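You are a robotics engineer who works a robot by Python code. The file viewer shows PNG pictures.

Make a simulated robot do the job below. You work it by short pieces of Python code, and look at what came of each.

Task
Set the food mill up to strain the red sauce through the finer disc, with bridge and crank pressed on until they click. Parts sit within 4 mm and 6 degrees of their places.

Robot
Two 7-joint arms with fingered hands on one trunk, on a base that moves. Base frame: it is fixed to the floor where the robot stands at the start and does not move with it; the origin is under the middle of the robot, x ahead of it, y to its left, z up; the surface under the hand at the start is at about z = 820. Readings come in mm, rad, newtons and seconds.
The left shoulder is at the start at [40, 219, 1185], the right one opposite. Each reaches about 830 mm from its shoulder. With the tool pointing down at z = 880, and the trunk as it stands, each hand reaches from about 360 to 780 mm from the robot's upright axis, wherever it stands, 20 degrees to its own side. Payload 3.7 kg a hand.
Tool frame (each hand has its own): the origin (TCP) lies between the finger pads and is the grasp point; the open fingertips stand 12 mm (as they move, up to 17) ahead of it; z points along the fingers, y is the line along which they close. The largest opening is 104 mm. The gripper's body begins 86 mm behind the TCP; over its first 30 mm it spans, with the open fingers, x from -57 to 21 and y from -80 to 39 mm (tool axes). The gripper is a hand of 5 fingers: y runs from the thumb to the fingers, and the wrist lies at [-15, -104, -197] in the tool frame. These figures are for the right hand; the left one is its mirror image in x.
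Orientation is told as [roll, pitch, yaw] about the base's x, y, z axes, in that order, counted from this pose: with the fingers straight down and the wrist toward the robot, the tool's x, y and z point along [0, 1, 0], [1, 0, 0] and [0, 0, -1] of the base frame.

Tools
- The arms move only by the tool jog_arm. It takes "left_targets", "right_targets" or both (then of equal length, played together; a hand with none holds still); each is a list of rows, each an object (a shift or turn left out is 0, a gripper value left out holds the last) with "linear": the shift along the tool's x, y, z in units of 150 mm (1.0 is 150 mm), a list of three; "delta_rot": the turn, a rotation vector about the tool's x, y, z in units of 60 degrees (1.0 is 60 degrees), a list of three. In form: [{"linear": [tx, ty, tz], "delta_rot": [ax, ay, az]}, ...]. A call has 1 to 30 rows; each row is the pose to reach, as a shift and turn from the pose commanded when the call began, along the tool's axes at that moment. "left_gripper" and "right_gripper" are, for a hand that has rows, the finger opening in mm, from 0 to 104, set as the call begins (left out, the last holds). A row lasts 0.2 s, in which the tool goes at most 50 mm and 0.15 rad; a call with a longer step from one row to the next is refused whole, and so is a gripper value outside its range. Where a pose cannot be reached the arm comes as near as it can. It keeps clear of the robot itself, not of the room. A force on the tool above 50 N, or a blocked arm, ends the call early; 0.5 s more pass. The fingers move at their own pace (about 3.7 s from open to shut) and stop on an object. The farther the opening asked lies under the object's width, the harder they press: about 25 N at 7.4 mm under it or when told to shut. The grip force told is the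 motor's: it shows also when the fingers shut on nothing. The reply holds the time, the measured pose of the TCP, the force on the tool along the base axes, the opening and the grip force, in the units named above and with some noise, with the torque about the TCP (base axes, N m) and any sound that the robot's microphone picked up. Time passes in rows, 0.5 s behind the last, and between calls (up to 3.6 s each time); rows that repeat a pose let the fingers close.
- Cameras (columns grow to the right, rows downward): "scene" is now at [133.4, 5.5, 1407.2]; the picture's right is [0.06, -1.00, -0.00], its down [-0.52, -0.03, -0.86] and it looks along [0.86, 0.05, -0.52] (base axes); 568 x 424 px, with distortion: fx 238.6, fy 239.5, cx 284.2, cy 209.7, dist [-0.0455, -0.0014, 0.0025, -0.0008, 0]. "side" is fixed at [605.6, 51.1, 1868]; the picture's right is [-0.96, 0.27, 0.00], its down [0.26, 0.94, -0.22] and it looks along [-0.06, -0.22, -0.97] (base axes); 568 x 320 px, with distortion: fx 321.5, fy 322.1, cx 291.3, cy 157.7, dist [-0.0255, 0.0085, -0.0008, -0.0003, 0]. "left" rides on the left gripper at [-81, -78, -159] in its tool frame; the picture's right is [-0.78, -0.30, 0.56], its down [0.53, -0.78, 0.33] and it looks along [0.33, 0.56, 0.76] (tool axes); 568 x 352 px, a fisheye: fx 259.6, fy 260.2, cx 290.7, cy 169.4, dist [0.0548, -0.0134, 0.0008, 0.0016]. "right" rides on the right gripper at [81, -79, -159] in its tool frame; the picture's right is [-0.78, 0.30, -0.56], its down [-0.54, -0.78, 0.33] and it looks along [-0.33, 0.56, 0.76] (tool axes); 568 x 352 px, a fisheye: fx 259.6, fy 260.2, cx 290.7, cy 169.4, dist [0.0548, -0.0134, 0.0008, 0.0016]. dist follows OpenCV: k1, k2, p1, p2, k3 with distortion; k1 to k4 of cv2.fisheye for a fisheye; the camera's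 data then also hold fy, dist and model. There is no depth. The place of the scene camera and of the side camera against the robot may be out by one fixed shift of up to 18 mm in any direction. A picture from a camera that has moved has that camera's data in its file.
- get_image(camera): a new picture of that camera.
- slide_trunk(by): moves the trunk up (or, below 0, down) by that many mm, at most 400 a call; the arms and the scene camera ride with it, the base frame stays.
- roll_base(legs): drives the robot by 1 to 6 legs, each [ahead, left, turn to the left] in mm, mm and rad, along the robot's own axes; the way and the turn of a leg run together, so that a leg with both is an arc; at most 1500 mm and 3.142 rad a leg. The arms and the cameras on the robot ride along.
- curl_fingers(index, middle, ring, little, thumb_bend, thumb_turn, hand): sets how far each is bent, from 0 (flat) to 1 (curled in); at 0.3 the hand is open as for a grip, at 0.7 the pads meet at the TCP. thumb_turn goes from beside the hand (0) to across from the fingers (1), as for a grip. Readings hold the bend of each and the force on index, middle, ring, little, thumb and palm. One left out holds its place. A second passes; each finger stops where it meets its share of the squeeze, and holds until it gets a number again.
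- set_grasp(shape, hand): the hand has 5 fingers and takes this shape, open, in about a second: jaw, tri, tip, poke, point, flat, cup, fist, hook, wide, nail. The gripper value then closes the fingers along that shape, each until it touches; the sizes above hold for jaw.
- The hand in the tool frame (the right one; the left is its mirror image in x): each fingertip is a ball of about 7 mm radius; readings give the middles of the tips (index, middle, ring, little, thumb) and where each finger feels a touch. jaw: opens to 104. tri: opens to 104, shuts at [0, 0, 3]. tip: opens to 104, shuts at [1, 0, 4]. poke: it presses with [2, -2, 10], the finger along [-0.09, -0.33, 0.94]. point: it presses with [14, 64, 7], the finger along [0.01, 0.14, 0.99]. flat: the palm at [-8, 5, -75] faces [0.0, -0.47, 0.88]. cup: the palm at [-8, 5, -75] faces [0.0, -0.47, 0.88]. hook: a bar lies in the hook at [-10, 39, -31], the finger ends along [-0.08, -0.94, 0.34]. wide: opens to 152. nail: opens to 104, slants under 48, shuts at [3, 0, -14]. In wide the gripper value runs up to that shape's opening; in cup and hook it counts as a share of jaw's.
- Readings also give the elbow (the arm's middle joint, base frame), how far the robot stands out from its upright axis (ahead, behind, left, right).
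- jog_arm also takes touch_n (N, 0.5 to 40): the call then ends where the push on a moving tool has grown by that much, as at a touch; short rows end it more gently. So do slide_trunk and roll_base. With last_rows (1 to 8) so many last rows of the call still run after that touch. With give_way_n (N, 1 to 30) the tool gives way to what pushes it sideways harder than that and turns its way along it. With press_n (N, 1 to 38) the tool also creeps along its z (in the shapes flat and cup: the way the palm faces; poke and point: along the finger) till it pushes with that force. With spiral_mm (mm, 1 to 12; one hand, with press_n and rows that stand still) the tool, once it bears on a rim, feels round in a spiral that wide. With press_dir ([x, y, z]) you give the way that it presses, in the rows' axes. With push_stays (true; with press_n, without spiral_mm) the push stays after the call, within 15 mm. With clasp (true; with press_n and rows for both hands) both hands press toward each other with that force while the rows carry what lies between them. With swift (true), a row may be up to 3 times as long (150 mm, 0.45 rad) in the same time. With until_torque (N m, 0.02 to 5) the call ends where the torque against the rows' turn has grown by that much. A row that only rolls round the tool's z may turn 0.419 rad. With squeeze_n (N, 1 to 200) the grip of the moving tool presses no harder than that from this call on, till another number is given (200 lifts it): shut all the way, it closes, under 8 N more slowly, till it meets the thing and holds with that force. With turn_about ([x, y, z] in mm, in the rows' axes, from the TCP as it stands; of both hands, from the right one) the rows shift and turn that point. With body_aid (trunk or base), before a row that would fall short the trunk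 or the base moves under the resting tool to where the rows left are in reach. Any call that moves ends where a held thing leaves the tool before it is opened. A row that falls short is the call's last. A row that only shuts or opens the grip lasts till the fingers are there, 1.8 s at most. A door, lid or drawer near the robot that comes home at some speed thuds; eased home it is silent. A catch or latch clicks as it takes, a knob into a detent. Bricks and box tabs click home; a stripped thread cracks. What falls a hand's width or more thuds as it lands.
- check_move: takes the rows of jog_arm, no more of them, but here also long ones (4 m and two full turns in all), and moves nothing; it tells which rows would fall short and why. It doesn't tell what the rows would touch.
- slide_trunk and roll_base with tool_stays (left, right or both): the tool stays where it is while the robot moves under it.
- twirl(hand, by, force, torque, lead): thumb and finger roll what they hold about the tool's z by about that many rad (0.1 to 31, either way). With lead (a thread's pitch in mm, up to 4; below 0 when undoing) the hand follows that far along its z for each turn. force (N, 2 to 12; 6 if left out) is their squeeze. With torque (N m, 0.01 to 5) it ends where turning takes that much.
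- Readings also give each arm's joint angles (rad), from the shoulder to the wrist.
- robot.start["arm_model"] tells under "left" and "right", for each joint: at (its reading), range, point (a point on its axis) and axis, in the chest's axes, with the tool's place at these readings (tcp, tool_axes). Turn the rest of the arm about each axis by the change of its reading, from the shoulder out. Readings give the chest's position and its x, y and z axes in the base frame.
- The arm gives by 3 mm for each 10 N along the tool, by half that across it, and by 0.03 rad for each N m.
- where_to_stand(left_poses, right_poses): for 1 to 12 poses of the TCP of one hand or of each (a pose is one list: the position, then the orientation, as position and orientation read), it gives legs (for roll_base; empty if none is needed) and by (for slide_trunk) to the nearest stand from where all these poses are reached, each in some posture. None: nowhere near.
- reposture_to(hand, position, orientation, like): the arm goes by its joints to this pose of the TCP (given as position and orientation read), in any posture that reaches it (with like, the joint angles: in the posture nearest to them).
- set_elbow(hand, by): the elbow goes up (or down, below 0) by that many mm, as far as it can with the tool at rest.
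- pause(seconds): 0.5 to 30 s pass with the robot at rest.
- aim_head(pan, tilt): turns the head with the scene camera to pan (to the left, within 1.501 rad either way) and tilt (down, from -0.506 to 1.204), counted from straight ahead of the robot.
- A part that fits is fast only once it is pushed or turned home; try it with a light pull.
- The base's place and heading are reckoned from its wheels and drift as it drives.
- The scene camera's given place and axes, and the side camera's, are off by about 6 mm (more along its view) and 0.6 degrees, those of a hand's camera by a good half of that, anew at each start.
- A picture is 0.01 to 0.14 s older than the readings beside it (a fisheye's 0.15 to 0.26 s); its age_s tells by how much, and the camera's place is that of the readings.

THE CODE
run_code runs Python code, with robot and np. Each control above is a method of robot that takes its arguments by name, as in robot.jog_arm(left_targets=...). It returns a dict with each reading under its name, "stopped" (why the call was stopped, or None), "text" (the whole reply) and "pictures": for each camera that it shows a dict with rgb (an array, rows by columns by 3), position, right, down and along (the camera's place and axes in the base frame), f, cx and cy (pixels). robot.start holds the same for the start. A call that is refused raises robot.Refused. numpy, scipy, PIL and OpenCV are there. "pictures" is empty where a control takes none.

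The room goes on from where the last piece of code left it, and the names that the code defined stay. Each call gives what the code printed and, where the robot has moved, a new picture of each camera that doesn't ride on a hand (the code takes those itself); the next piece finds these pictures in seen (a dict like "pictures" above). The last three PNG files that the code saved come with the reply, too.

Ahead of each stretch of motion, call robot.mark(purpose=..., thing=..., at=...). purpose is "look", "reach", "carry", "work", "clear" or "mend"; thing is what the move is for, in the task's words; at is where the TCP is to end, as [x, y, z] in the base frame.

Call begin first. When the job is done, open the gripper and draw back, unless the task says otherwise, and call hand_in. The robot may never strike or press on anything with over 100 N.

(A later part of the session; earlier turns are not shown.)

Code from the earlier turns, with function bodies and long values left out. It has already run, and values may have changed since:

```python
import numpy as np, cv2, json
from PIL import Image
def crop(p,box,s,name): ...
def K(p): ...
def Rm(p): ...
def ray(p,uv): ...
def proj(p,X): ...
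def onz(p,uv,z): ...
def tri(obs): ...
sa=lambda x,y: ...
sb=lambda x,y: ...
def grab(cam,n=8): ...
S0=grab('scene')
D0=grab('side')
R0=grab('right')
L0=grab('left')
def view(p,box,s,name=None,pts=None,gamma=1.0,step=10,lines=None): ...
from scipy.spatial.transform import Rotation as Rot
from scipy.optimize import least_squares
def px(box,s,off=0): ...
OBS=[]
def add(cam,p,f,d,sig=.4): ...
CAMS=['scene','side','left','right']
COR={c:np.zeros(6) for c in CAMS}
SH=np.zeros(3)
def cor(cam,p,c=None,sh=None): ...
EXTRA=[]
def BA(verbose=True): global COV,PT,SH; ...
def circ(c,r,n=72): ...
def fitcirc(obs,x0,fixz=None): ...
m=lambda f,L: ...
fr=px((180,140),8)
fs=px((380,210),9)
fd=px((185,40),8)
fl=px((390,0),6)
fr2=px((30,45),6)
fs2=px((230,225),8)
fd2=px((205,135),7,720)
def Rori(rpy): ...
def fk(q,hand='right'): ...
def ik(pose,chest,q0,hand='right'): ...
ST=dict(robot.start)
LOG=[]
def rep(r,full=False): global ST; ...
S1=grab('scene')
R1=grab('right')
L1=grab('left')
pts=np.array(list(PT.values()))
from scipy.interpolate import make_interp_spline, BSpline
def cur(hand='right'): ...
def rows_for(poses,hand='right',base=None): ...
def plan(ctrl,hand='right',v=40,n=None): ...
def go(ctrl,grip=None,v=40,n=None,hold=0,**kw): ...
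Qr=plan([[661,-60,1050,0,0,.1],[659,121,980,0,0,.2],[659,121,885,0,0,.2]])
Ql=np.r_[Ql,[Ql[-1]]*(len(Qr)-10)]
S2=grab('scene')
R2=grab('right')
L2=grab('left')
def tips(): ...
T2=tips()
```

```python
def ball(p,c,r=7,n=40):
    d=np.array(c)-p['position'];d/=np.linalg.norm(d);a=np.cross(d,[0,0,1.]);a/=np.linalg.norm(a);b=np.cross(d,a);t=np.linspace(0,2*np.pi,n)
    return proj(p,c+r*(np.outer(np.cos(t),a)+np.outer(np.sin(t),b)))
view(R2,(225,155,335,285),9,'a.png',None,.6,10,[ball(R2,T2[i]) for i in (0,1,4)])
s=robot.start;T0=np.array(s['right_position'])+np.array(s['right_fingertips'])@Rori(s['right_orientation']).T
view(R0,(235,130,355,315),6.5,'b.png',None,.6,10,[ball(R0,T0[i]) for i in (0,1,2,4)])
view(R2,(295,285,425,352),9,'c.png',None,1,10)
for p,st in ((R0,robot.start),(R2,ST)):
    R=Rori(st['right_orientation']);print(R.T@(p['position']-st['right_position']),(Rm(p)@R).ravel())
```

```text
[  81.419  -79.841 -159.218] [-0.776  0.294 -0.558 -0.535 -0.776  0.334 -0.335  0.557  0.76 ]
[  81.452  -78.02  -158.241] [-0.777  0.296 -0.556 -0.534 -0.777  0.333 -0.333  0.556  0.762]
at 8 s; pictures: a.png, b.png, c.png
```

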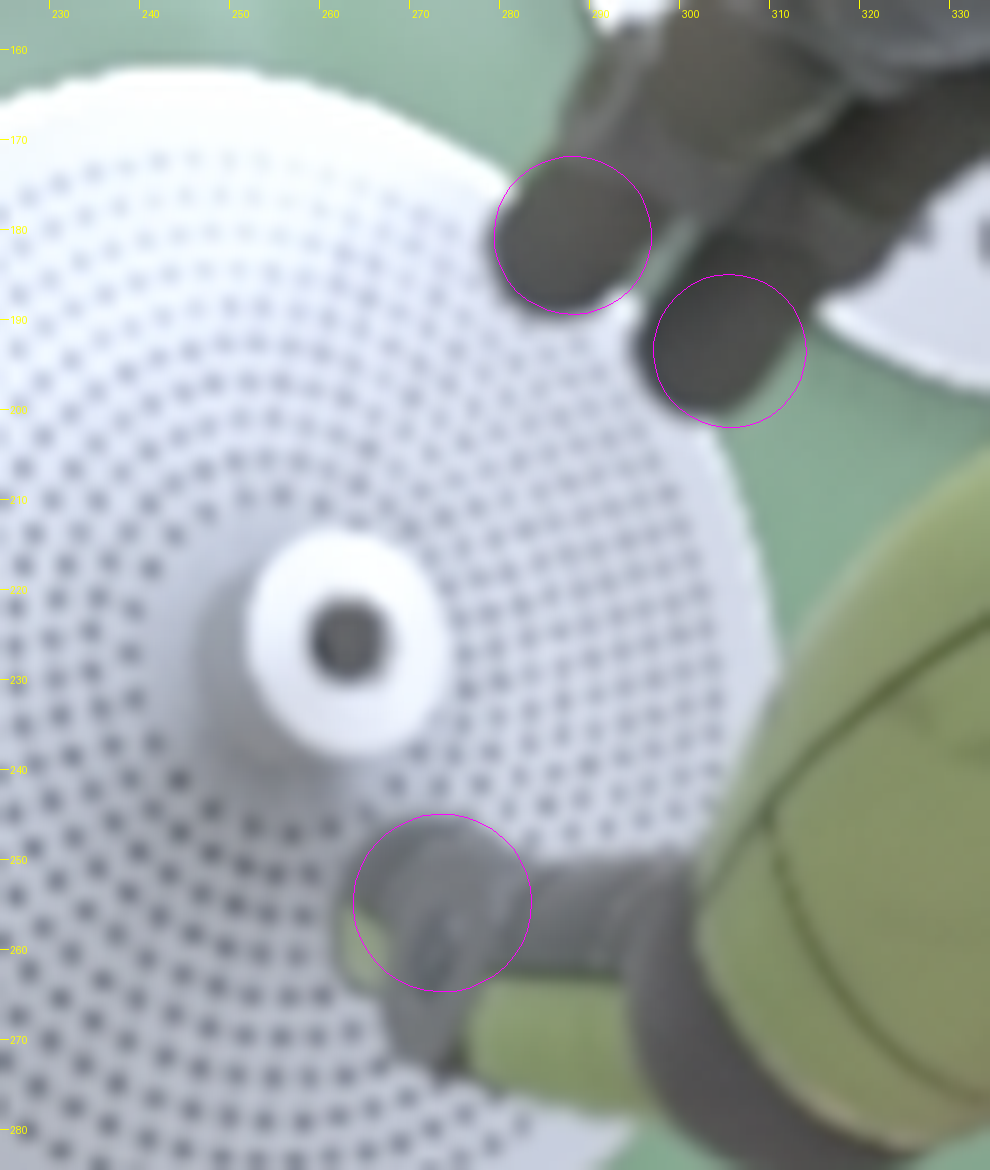

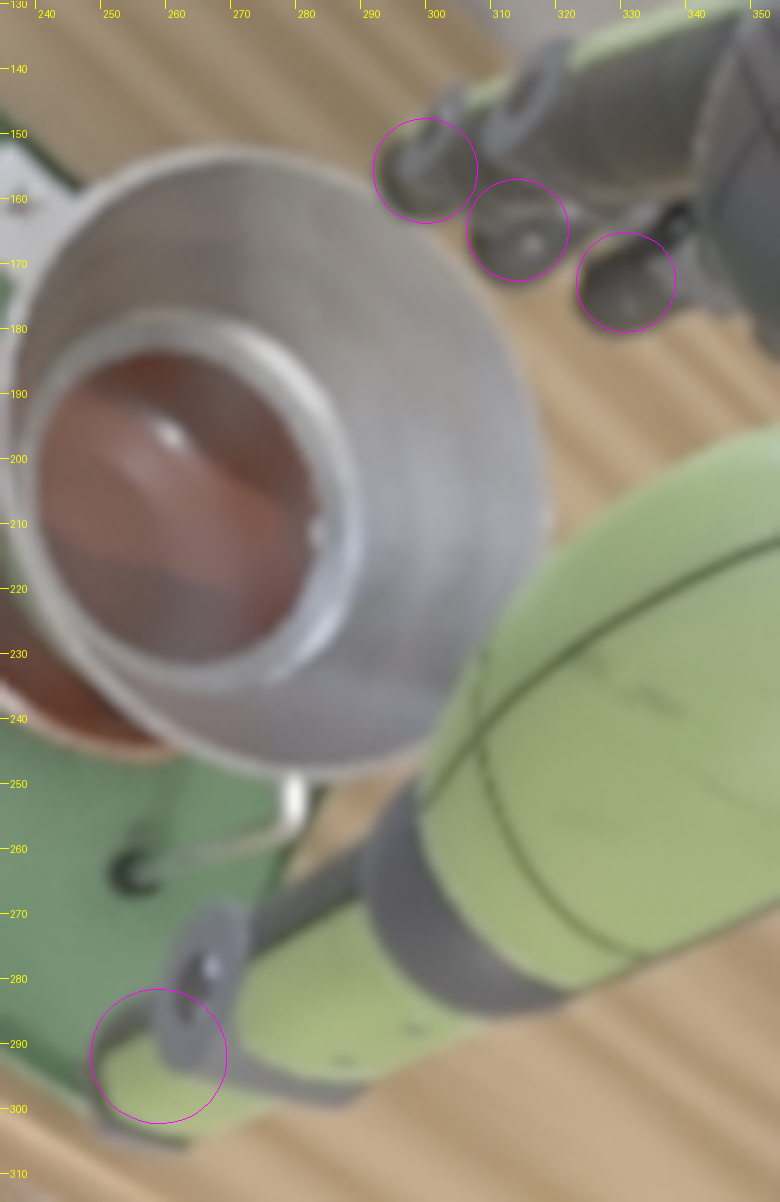

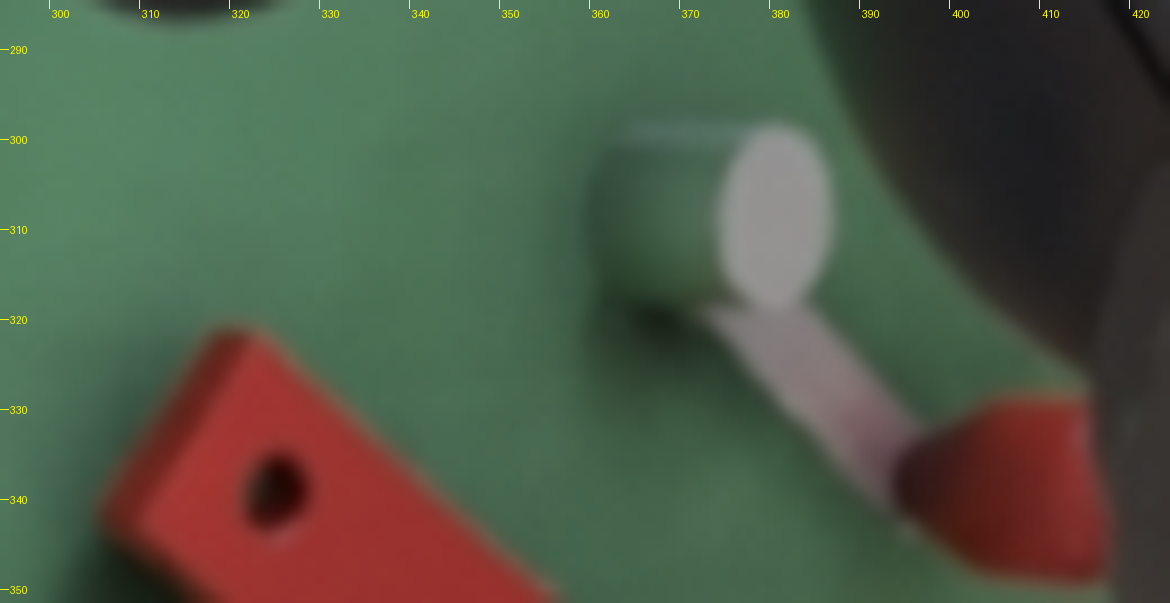

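```python
print([robot.get_image(camera='right')['pictures']['right']['position'] for i in range(3)])
for p in (S0,R0,L0): p['stand0']=True
OBS[:]=[o for o in OBS if o[2] not in('pL','pR')]
add('scene',S1,px((200,230),4),dict(fine=(208,375),coarse=(271,203),rtop=(570,162),chub=(476,376),bL=(386,469),bC=(580,504),bR=(782,552),fNL=(866,512),fFL=(812,271),fNR=(1179,564)),.5)
add('right',R1,px((0,60),4.5),dict(fine=(122,437),coarse=(338,236),rtop=(621,451),chub=(398,623),bL=(233,670),bC=(408,838),bR=(609,997),fNL=(756,996),fFL=(951,711),tLf=(896,721),tLn=(847,790),knob=(517,728)),.4)
add('left',L1,px((330,0),4.5),dict(fine=(309,1026),coarse=(212,760),rtop=(594,490),chub=(612,818),bL=(581,998),bC=(805,892),bR=(1002,791),fNL=(1042,674),fFL=(851,395),tLf=(940,312),tLn=(994,372),knob=(756,744)),.4)
add('right',R2,px((225,155),9),dict(fine=(349,641)),.3)
add('right',R2,px((295,285),9),dict(chub=(776,217),bL=(277,492)),.4)
add('left',L2,px((330,0),4.5),dict(fine=(755,659),coarse=(680,398)),.4)
add('scene',S2,px((200,240),8),dict(chub=(957,671),bL=(778,858)),.4)
TIPOBS=[(np.array(robot.start['right_fingertips'][i]),uv) for i,uv in [(0,px((235,130),6.5)(427,172)),(1,px((235,130),6.5)(519,238)),(2,px((235,130),6.5)(623,284))]]+[(np.array(ST['right_fingertips'][i]),uv) for i,uv in [(0,px((225,155),9)(564,245)),(1,px((225,155),9)(714,344))]]
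# nominal camera in the tool frame
TC=dict(R2);TC['position']=np.array([81.2,-78.8,-158.9]);M=np.array([[-0.7765,0.295,-0.557],[-0.5345,-0.7765,0.3335],[-0.334,0.5565,0.761]]);u_,_,v_=np.linalg.svd(M);M=u_@v_;TC['right'],TC['down'],TC['along']=M
PCOR={}
def corp(cam,p,c=None,sh=None,pc=None,dr=None):
    q=cor(cam,p,c,sh)
    if pc is None: pc=PCOR.get(id(p),np.zeros(6))
    R=Rm(q)@Rot.from_rotvec(pc[3:]).as_matrix().T; pos=q['position']+pc[:3]
    if p.get('stand0'):
        dr=DR if dr is None else dr
        Z=Rot.from_rotvec([0,0,dr[2]]).as_matrix(); R=R@Z.T; pos=Z@pos+[dr[0],dr[1],0]
    q['right'],q['down'],q['along']=R;q['position']=pos; return q
def BA(verbose=True):
    global SH,PT,DR
    names=sorted({o[2] for o in OBS}); names=[n for n in names if sum(o[2]==n for o in OBS)>1]
    pics={}
    for o in OBS:
        if o[2] in names: pics.setdefault(id(o[1]),[]).append(o)
    X0=[tri([(o[1],o[3]) for o in OBS if o[2]==n])[0] for n in names]; N=30+6*len(pics)
    def un(x): return {c:x[6*i:6*i+6] for i,c in enumerate(CAMS)},x[24:27],x[27:30],dict(zip(pics,x[30:N].reshape(-1,6))),dict(zip(names,x[N:].reshape(-1,3)))
    def f(x):
        C,sh,dr,pc,X=un(x); r=[]
        for k,os in pics.items():
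            cam,p=os[0][:2]; q=corp(cam,p,C[cam],sh,pc[k],dr)
            r.append(((proj(q,np.array([X[o[2]] for o in os]))-[o[3] for o in os])/np.array([[o[4]] for o in os])).ravel())
            r.append(pc[k]/np.array([.4,.4,.4,.001,.001,.001])/(3 if any(p is a for a in (S1,R1,L1)) else 1))
        for c in CAMS:
            k=1 if c in('scene','side') else .55
            r+=[C[c][:3]/(k*np.array([3,3,5])),C[c][3:]/(k*.007)]
        r+=[sh/8,dr/[2,2,.003]]
        r.append((proj(cor('right',TC,C['right'],sh),np.array([t[0] for t in TIPOBS]))-[t[1] for t in TIPOBS]).ravel()/1.2)
        for e in EXTRA: r.append(np.ravel(e(X)))
        return np.concatenate(r)
    s=least_squares(f,np.r_[np.zeros(N),np.ravel(X0)],x_scale='jac',max_nfev=6)
    C,SH,DR,pc,PT=un(s.x); COR.update(C);PCOR.update(pc)
    sd=np.sqrt(np.diag(np.linalg.inv(s.jac.T@s.jac)))
    if verbose:
        print('cost',s.cost,len(s.fun)-len(s.x),'SH',SH,'DR',DR)
        for c in CAMS: print(c,COR[c][:3],np.degrees(COR[c][3:]))
        for i,n in enumerate(names): print(n,PT[n].round(1),sd[N+3*i:N+3+3*i].round(1),max(np.abs(proj(corp(o[0],o[1]),PT[n])-o[3]).max() for o in OBS if o[2]==n).round(1))
EXTRA[:]=[lambda X:np.array([X['fine'][2]-X['coarse'][2],X['bL'][2]-X['bR'][2],X['fNL'][2]-X['fFL'][2],X['fNL'][2]-X['fNR'][2],X['tLf'][2]-X['tLn'][2]])/.3]
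BA()
Rc2=corp('right',R2); f=px((0,0),2.6)
print(fitcirc([(Rc2,m(f,[(487,590),(640,422),(660,778),(808,600),(530,472),(540,722)])),(corp('right',R0),m(fr2,[(270,254),(95,410),(225,539),(403,385)])),(corp('scene',S0),m(fs2,[(87,480),(270,342),(418,460),(240,602)])),(corp('side',D0),m(fd2,[(1095,846),(1384,846),(1240,694),(1240,997)]))],[661,122,820,60]))
f=px((225,155),9)
print(fitcirc([(Rc2,m(f,[(245,630),(452,650),(340,529),(355,757)]))],[661,122,835,10],PT['fine'][2]),fitcirc([(Rc2,m(f,[(306,640),(392,642),(347,594),(350,688)]))],[661,122,835,5],PT['fine'][2]))
```

```text
[array([ 565.9,  185.5, 1041.2]), array([ 565.9,  185.5, 1041.2]), array([ 565.9,  185.5, 1041.2])]
cost 20.859593292113455 157 SH [1.726 6.169 0.93 ] DR [-0.295  0.094 -0.   ]
scene [-0.645 -1.036  3.424] [-0.134  0.554  0.44 ]
side [ 1.286 -0.194  0.495] [ 0.257 -0.301 -0.115]
left [-0.48  -1.251  0.308] [-0.081 -0.098  0.202]
right [-0.132 -0.459 -0.476] [ 0.053 -0.08  -0.19 ]
bC [ 588.4 -107.3  847.7] [1.4 1.3 2.2] 0.3
bL [606.4   4.  839.4] [1.3 1.1 1.8] 0.2
bR [ 570.8 -219.   839.4] [1.4 1.4 1.8] 0.4
chub [667.3 -52.3 845.8] [1.4 1.2 1.8] 0.3
coarse [806.9  97.8 841. ] [1.8 1.1 2.2] 0.3
fFL [ 777.  -309.2  827.7] [1.8 1.7 2.2] 0.2
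fNL [ 601.9 -281.6  827.6] [1.5 1.5 2.2] 0.2
fNR [ 574.8 -456.3  827.6] [1.8 2.1 2.2] 0.1
fine [660.  120.3 841. ] [1.5 0.9 2.2] 0.3
knob [ 655.7 -127.   852.3] [1.5 1.3 2.3] 0.4
rtop [ 764.3 -113.1  940.8] [1.6 1.3 2. ] 0.4
tLf [ 711.5 -260.6  996.4] [1.5 1.4 1.8] 0.4
tLn [ 678.7 -255.6  996.4] [1.5 1.3 1.8] 0.5
tRn [ 638.9 -504.   997.7] [2.2 2.5 2.8] 0.1
(array([660.7, 120.5, 826. ,  64.5]), np.float64(0.33))
(array([660. , 120.1, 841. ,  11.4]), np.float64(0.09)) (array([660. , 120.3, 841. ,   4.7]), np.float64(0.06))
at 8 s; pictures: none, as the robot has not moved
```

```python
robot.mark(purpose='reach',thing='finer disc',at=[660.2,120.3,838])
zs=[878,873,868,863,858,853,848,844.5,842,840,838.7,838]
r=rep(robot.jog_arm(right_targets=rows_for([[660.2,120.3,z,0,0,.2] for z in zs]),touch_n=3,right_gripper=36))
```

```text
time: 10.6 | position: [660.6, 120.9, 839.2] | orientation: [-0.004, -0.001, 0.199] | ft_force: [-0.4, 0.2, 0.4] | torque: [-0.02, 0.02, -0.03] | finger_gap: 36.5 | finger_force: 0.1 | bend: [0.56, 0.56, 0.95, 0.96, 0.56, 1.0] | finger forces: [0.1, 0.0, 0.0, 0.0, 0.6, 0.1] | fingertips: [[9.2, 24.9, 4.1], [-9.0, 25.1, 4.3], [-25.4, -6.6, -54.3], [-37.0, -7.9, -62.3], [-0.1, -25.9, 2.9]] | touch: [-, -, -, -, [3.2, -29.0, 11.8]] | joint angles: [1.353, -0.019, -1.785, 1.365, 0.728, -1.169, 1.45] | right joints allow a turn about the tool's z of: [0.873, -0.873] | chest position: [153.4, 3.7, 1183.8]
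at 11 s; pictures: scene, side
```

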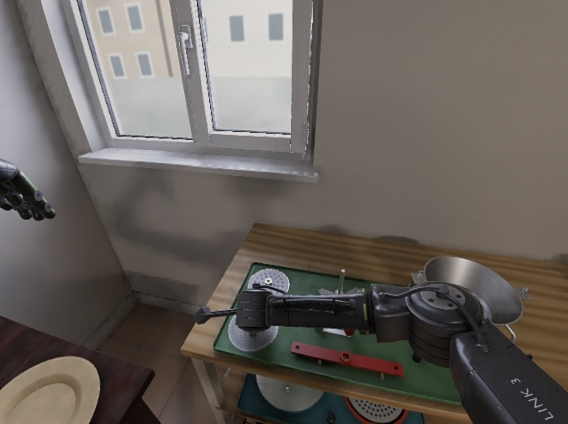

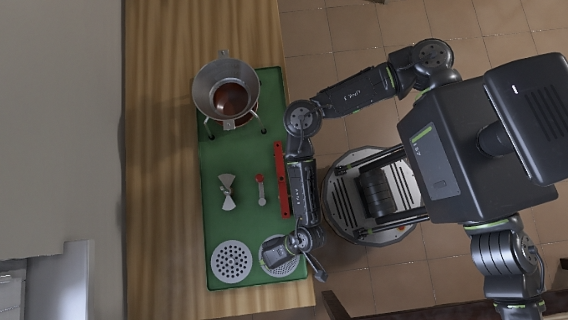

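```python
def rel(ds,rots=None):
    p,R=cur(); out=[]
    for i,d in enumerate(ds):
        o=dict(linear=list(map(float,R.T@np.array(d,float)/150)))
        if rots is not None: o['delta_rot']=list(map(float,R.T@np.array(rots[i],float)/(np.pi/3)))
        out.append(o)
    return out
robot.mark(purpose='reach',thing='finer disc',at=[660.2,120.3,839])
r=rep(robot.jog_arm(right_targets=rel([[0,0,.7]]*5),right_gripper=0,squeeze_n=15))
R3=grab('right',4);view(R3,(170,130,370,330),5,'a.png',proj(corp('right',R3),tips()),.7,20)
```

```text
time: 13.3 | position: [660.7, 120.9, 839.5] | orientation: [-0.004, -0.003, 0.199] | ft_force: [0.8, -0.1, -0.1] | mean force: [-0.23, 0.0, 0.3] | torque: [-0.04, -0.02, -0.01] | finger_gap: 12.0 | finger_force: 14.1 | bend: [0.66, 0.66, 1.0, 1.0, 0.65, 1.0] | finger forces: [7.6, 10.2, 0.1, 0.0, 13.2, 0.0] | fingertips: [[8.0, 12.0, 4.4], [-8.5, 13.1, 4.3], [-24.7, -6.1, -64.5], [-37.5, -6.5, -69.8], [0.1, -14.9, 2.9]] | touch: [[5.2, 8.7, 4.4], [-5.9, 10.1, 6.7], -, -, [0.0, -9.9, 2.2]] | joint angles: [1.353, -0.019, -1.785, 1.367, 0.728, -1.169, 1.45] | right joints allow a turn about the tool's z of: [0.873, -0.873] | chest position: [153.4, 3.7, 1183.8]
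at 13 s; pictures: scene, side, a.png
```

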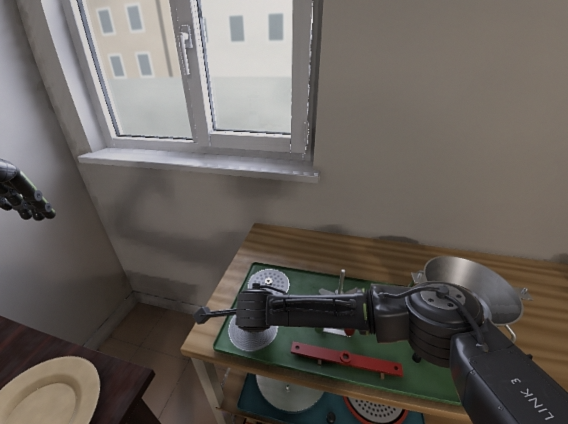

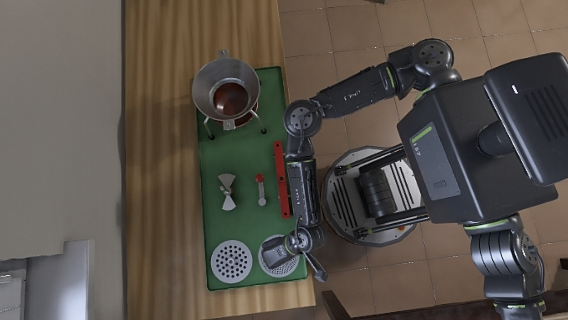

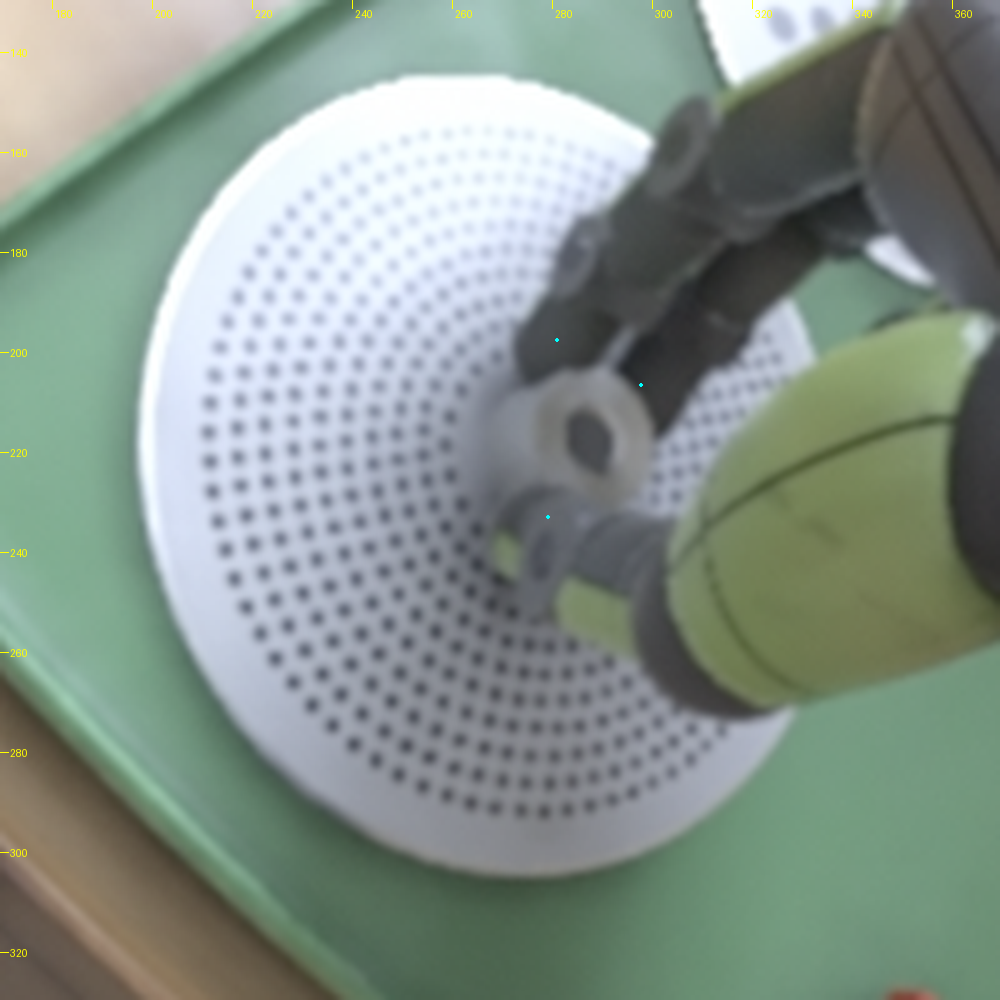

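```python
Rc,Lc,Sc,Dc=corp('right',R0),corp('left',L0),corp('scene',S0),corp('side',D0);Rc1=corp('right',R1);f1=px((0,60),4.5)
rim=fitcirc([(Rc,m(fr,[(720,107),(440,400),(820,871),(1112,520),(560,745),(545,170)])),(Sc,m(fs,[(205,220),(400,121),(700,528),(905,420),(400,441)])),(Dc,m(fd,[(61,400),(596,390),(330,146),(280,638)])),(Lc,m(fl,[(585,40),(900,243),(700,180)])),(Rc1,m(f1,[(1120,702),(892,950),(1120,1201)]))],[676,-384,995,90]);print(rim)
hole=fitcirc([(Rc,m(fr,[(640,349),(836,560),(680,739),(486,500)])),(Sc,m(fs,[(400,373),(520,397),(600,450)])),(Dc,m(fd,[(228,470),(506,465),(370,340),(360,603)])),(Lc,m(fl,[(800,109),(900,138),(955,195)])),(Rc1,m(f1,[(1060,827),(946,950),(1065,1074)]))],[676,-384,920,60]);print(hole)
MC=(rim[0][:2]+hole[0][:2])/2
assert np.linalg.norm(MC-[676,-384])<4
robot.mark(purpose='carry',thing='finer disc',at=[float(MC[0]),float(MC[1]),1025])
r=go([[660.5,120.5,980,0,0,.2],[668,-130,1090,0,0,.1],[*MC,1095,0,0,0],[*MC,1025,0,0,0]],v=36)
R4=grab('right');S4=grab('scene');D4=grab('side');P4=cur()
q=corp('right',R4);view(R4,(100,70,400,352),4,'a.png',None,.8,20,[proj(q,circ(rim[0],rim[0][3]))])
```

```text
(array([ 675.6, -383.1,  997.7,   97.8]), np.float64(0.19))
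(array([ 675.6, -383.5,  921.8,   55.1]), np.float64(0.38))
time: 18.8 | position: [676.7, -383.8, 1024.4] | orientation: [-0.001, 0.007, 0.001] | ft_force: [0.4, -0.9, 0.1] | torque: [0.0, 0.02, -0.03] | finger_gap: 10.9 | finger_force: 15.0 | bend: [0.66, 0.65, 1.0, 1.0, 0.65, 1.0] | finger forces: [8.2, 10.5, 0.0, 0.0, 14.3, 0.1] | fingertips: [[8.0, 12.0, 4.4], [-7.2, 13.5, 4.1], [-25.1, -3.7, -64.6], [-37.5, -6.5, -69.8], [0.1, -14.9, 2.9]] | touch: [[4.6, 9.0, 3.2], [-5.4, 10.1, 6.2], -, -, [1.1, -9.5, 3.4]] | joint angles: [1.585, 1.264, -1.464, 1.745, 1.283, -1.122, 0.532] | right joints allow a turn about the tool's z of: [2.793, -1.92] | chest position: [153.7, 0.2, 1183.3]
at 19 s; pictures: scene, side, a.png
```

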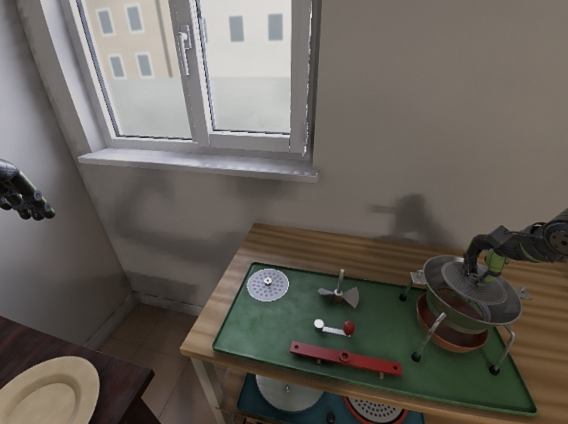

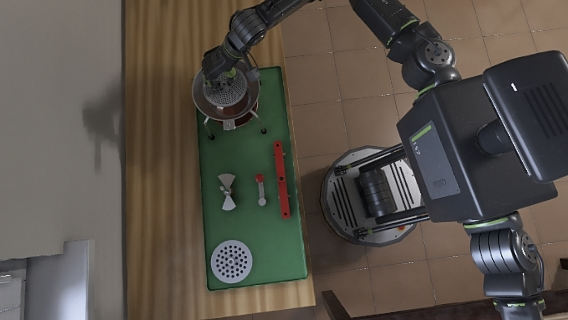

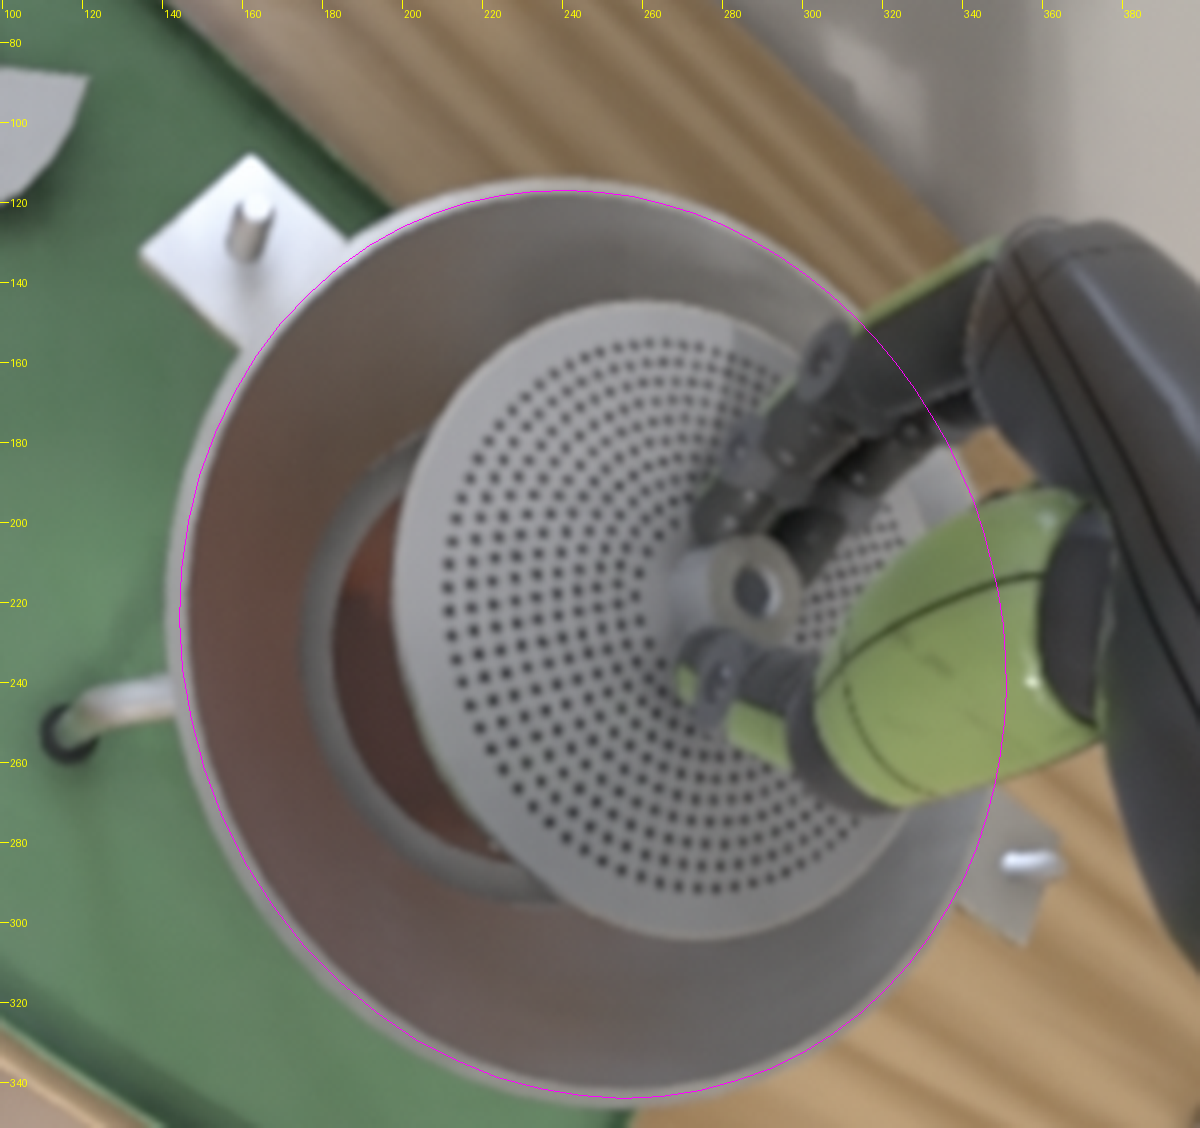

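```python
def tcp_from_cam(p):
    R=Rm(p).T@Rm(TC); u,_,v=np.linalg.svd(R);R=u@v
    return p['position']-R@TC['position'],Rot.from_matrix(R@Rori([0,0,0]).T).as_euler('xyz')
for p in (R0,R2,R3,R4): print(*tcp_from_cam(p))
robot.mark(purpose='carry',thing='finer disc',at=[675.8,-383.2,937])
Q=plan([[675.8,-383.2,958,0,0,0]],v=22)
r=rep(robot.jog_arm(right_targets=rows_for(Q)))
r=rep(robot.jog_arm(right_targets=rel([[0,0,-d] for d in [4,8,11,14,16,18,19.5,21,22,23,24,25,26]]),touch_n=3))
R5=grab('right');print(*tcp_from_cam(R5))
q=corp('right',R5);view(R5,(100,40,400,352),4,'a.png',None,.8,20)
```

```text
[ 520.56  -277.818 1261.29 ] [ 0.002  0.002 -0.002]
[659.186 121.343 882.349] [-0.001  0.     0.199]
[659.501 119.693 839.359] [-0.003  0.001  0.199]
[ 675.998 -384.394 1024.955] [-0.002  0.006  0.002]
time: 20.5 | position: [674.7, -382.8, 958.5] | orientation: [0.007, -0.001, 0.002] | ft_force: [0.0, 0.5, -0.2] | torque: [-0.04, 0.0, 0.03] | finger_gap: 11.0 | finger_force: 15.1 | bend: [0.66, 0.65, 1.0, 1.0, 0.65, 1.0] | finger forces: [8.0, 10.5, 0.1, 0.0, 14.5, 0.1] | fingertips: [[8.0, 12.0, 4.4], [-7.2, 13.5, 4.1], [-25.1, -3.7, -64.6], [-37.5, -6.5, -69.8], [0.1, -14.9, 2.9]] | touch: [[5.6, 9.2, 3.9], [-5.0, 9.9, 5.3], -, -, [0.0, -9.7, 2.5]] | joint angles: [1.491, 1.274, -1.567, 1.756, 1.189, -0.939, 0.606] | right joints allow a turn about the tool's z of: [3.142, -2.269] | chest position: [153.7, 0.2, 1183.7]
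time: 22.7 | position: [676.3, -383.9, 939.0] | orientation: [0.007, -0.003, 0.002] | ft_force: [-0.3, 0.7, 0.2] | torque: [-0.02, -0.03, -0.02] | finger_gap: 11.9 | finger_force: 15.5 | bend: [0.67, 0.66, 1.0, 1.0, 0.65, 1.0] | finger forces: [7.9, 10.6, 0.1, 0.1, 15.0, 0.0] | fingertips: [[7.6, 12.8, 4.0], [-8.5, 12.3, 3.8], [-25.1, -3.7, -64.6], [-37.5, -6.5, -69.8], [0.1, -14.9, 2.9]] | touch: [[4.9, 9.1, 4.2], [-4.5, 9.3, 7.3], -, -, [0.3, -9.9, 2.0]] | joint angles: [1.45, 1.265, -1.578, 1.747, 1.155, -0.897, 0.627] | right joints allow a turn about the tool's z of: [3.142, -2.269] | chest position: [153.5, 0.3, 1183.7] | stopped in row 8 (right hand): the force on the tool changed by as much as was asked; the commanded pose now lies on the row's line, as far along as the tool got
[ 675.327 -382.163  939.787] [0.007 0.001 0.002]
at 23 s; pictures: scene, side, a.png
```

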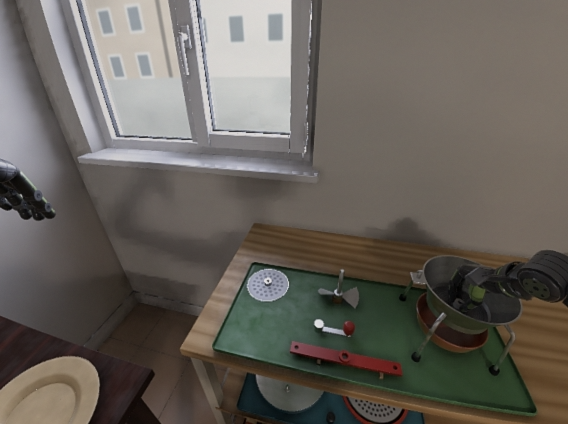

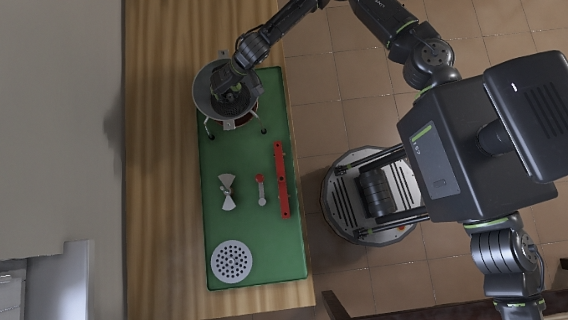

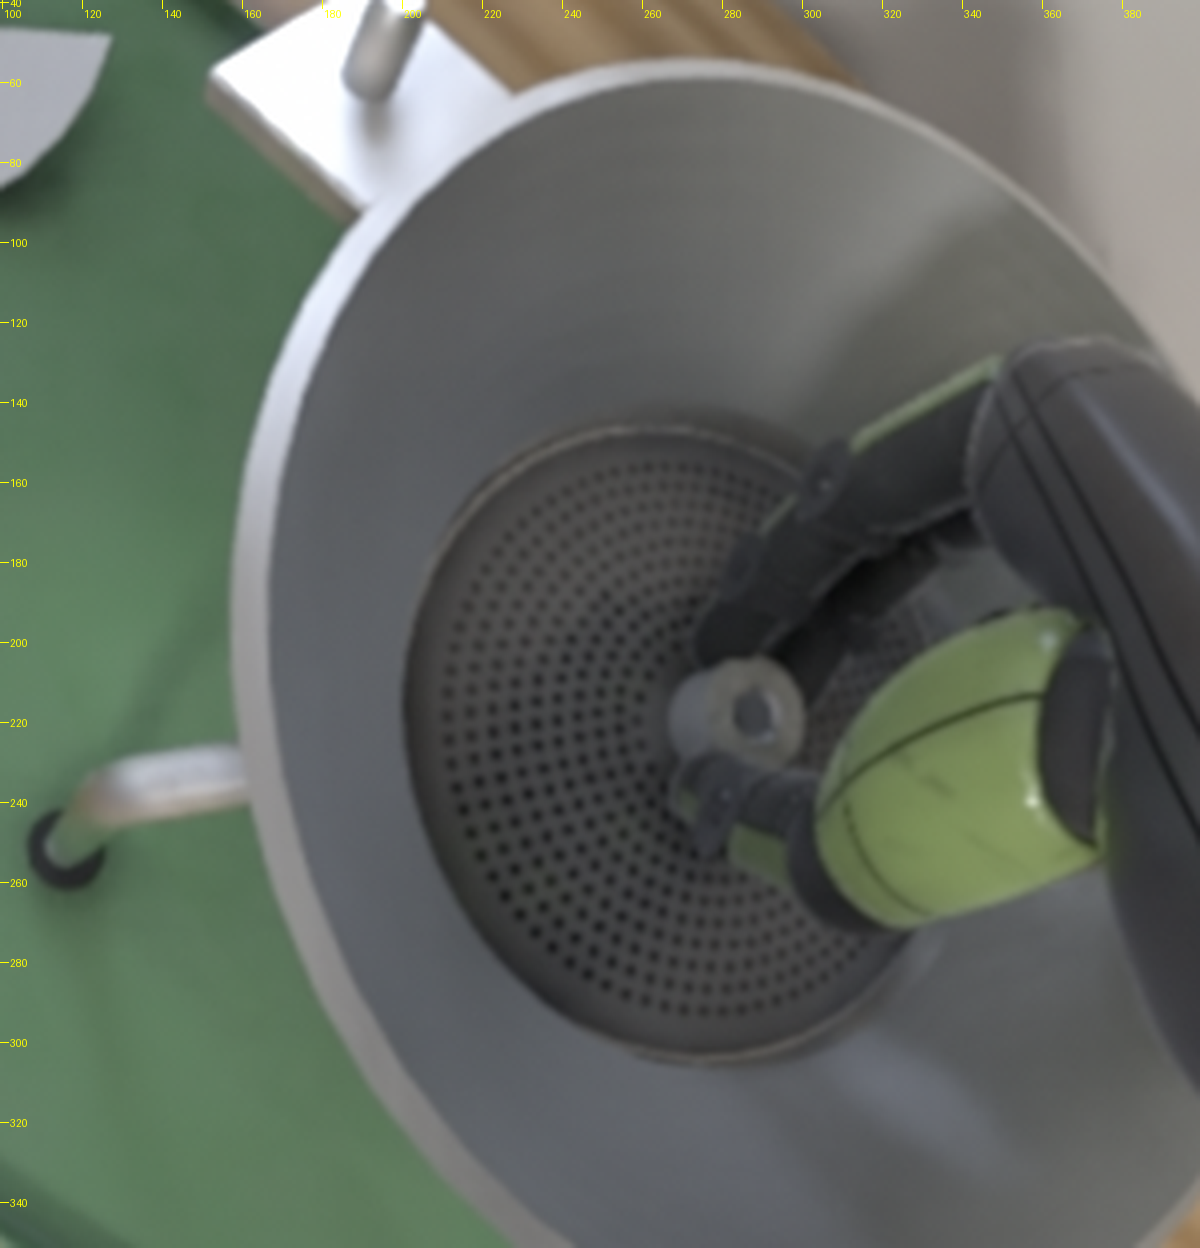

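```python
robot.mark(purpose='clear',thing='finer disc',at=[675.8,-383.2,945])
r=rep(robot.jog_arm(right_targets=rel([[0,0,0],[0,0,0],[0,0,.5],[0,0,2],[0,0,6]]),right_gripper=34))
robot.mark(purpose='reach',thing='rotor',at=[764.3,-113.1,962])
r=go([[676,-383,1045,0,0,0],[715,-260,1075,0,0,0],[764.3,-113.1,1030,0,0,0],[764.3,-113.1,962,0,0,0]],v=38)
R6=grab('right');S6=grab('scene');D6=grab('side')
pts=np.array(list(PT.values()))
q=corp('right',R6);view(R6,(100,110,360,352),5,'a.png',proj(q,pts),.8,20)
a=view(D6,(185,40,275,145),7,None,gamma=.7);b=view(R6,(240,190,310,260),10,None,gamma=.8)
def pair(a,b,name):
    im=Image.new('RGB',(a.width+b.width,max(a.height,b.height)));im.paste(a,(0,0));im.paste(b,(a.width,0));im.save(name)
pair(a,b,'b.png')
```

```text
time: 25.0 | position: [676.5, -383.0, 946.0] | orientation: [0.007, -0.001, 0.002] | ft_force: [0.6, -0.3, 0.0] | torque: [0.0, 0.02, 0.0] | finger_gap: 34.8 | finger_force: 0.0 | bend: [0.57, 0.57, 0.95, 0.96, 0.57, 1.0] | finger forces: [0.0, 0.1, 0.1, 0.0, 0.1, 0.1] | fingertips: [[9.2, 23.5, 3.7], [-8.7, 24.2, 4.5], [-25.3, -7.3, -56.7], [-35.6, -8.1, -61.8], [0.3, -25.0, 3.3]] | joint angles: [1.459, 1.267, -1.569, 1.749, 1.168, -0.913, 0.618] | right joints allow a turn about the tool's z of: [3.142, -2.269] | chest position: [153.5, 0.3, 1183.7]
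time: 28.8 | position: [764.4, -112.8, 959.6] | orientation: [-0.002, 0.0, 0.0] | ft_force: [-0.5, 0.1, 0.0] | torque: [0.01, 0.0, 0.02] | finger_gap: 35.2 | finger_force: 0.0 | bend: [0.57, 0.57, 0.95, 0.96, 0.57, 1.0] | finger forces: [0.0, 0.0, 0.1, 0.0, 0.1, 0.0] | fingertips: [[9.2, 23.5, 3.7], [-8.7, 24.2, 4.5], [-25.3, -7.3, -56.7], [-35.6, -8.1, -61.8], [0.3, -25.0, 3.3]] | joint angles: [1.513, 0.517, -1.571, 1.491, 0.958, -1.196, 1.089] | right joints allow a turn about the tool's z of: [1.571, -1.745] | chest position: [153.3, 2.3, 1184.7]
at 29 s; pictures: scene, side, a.png, b.png
```

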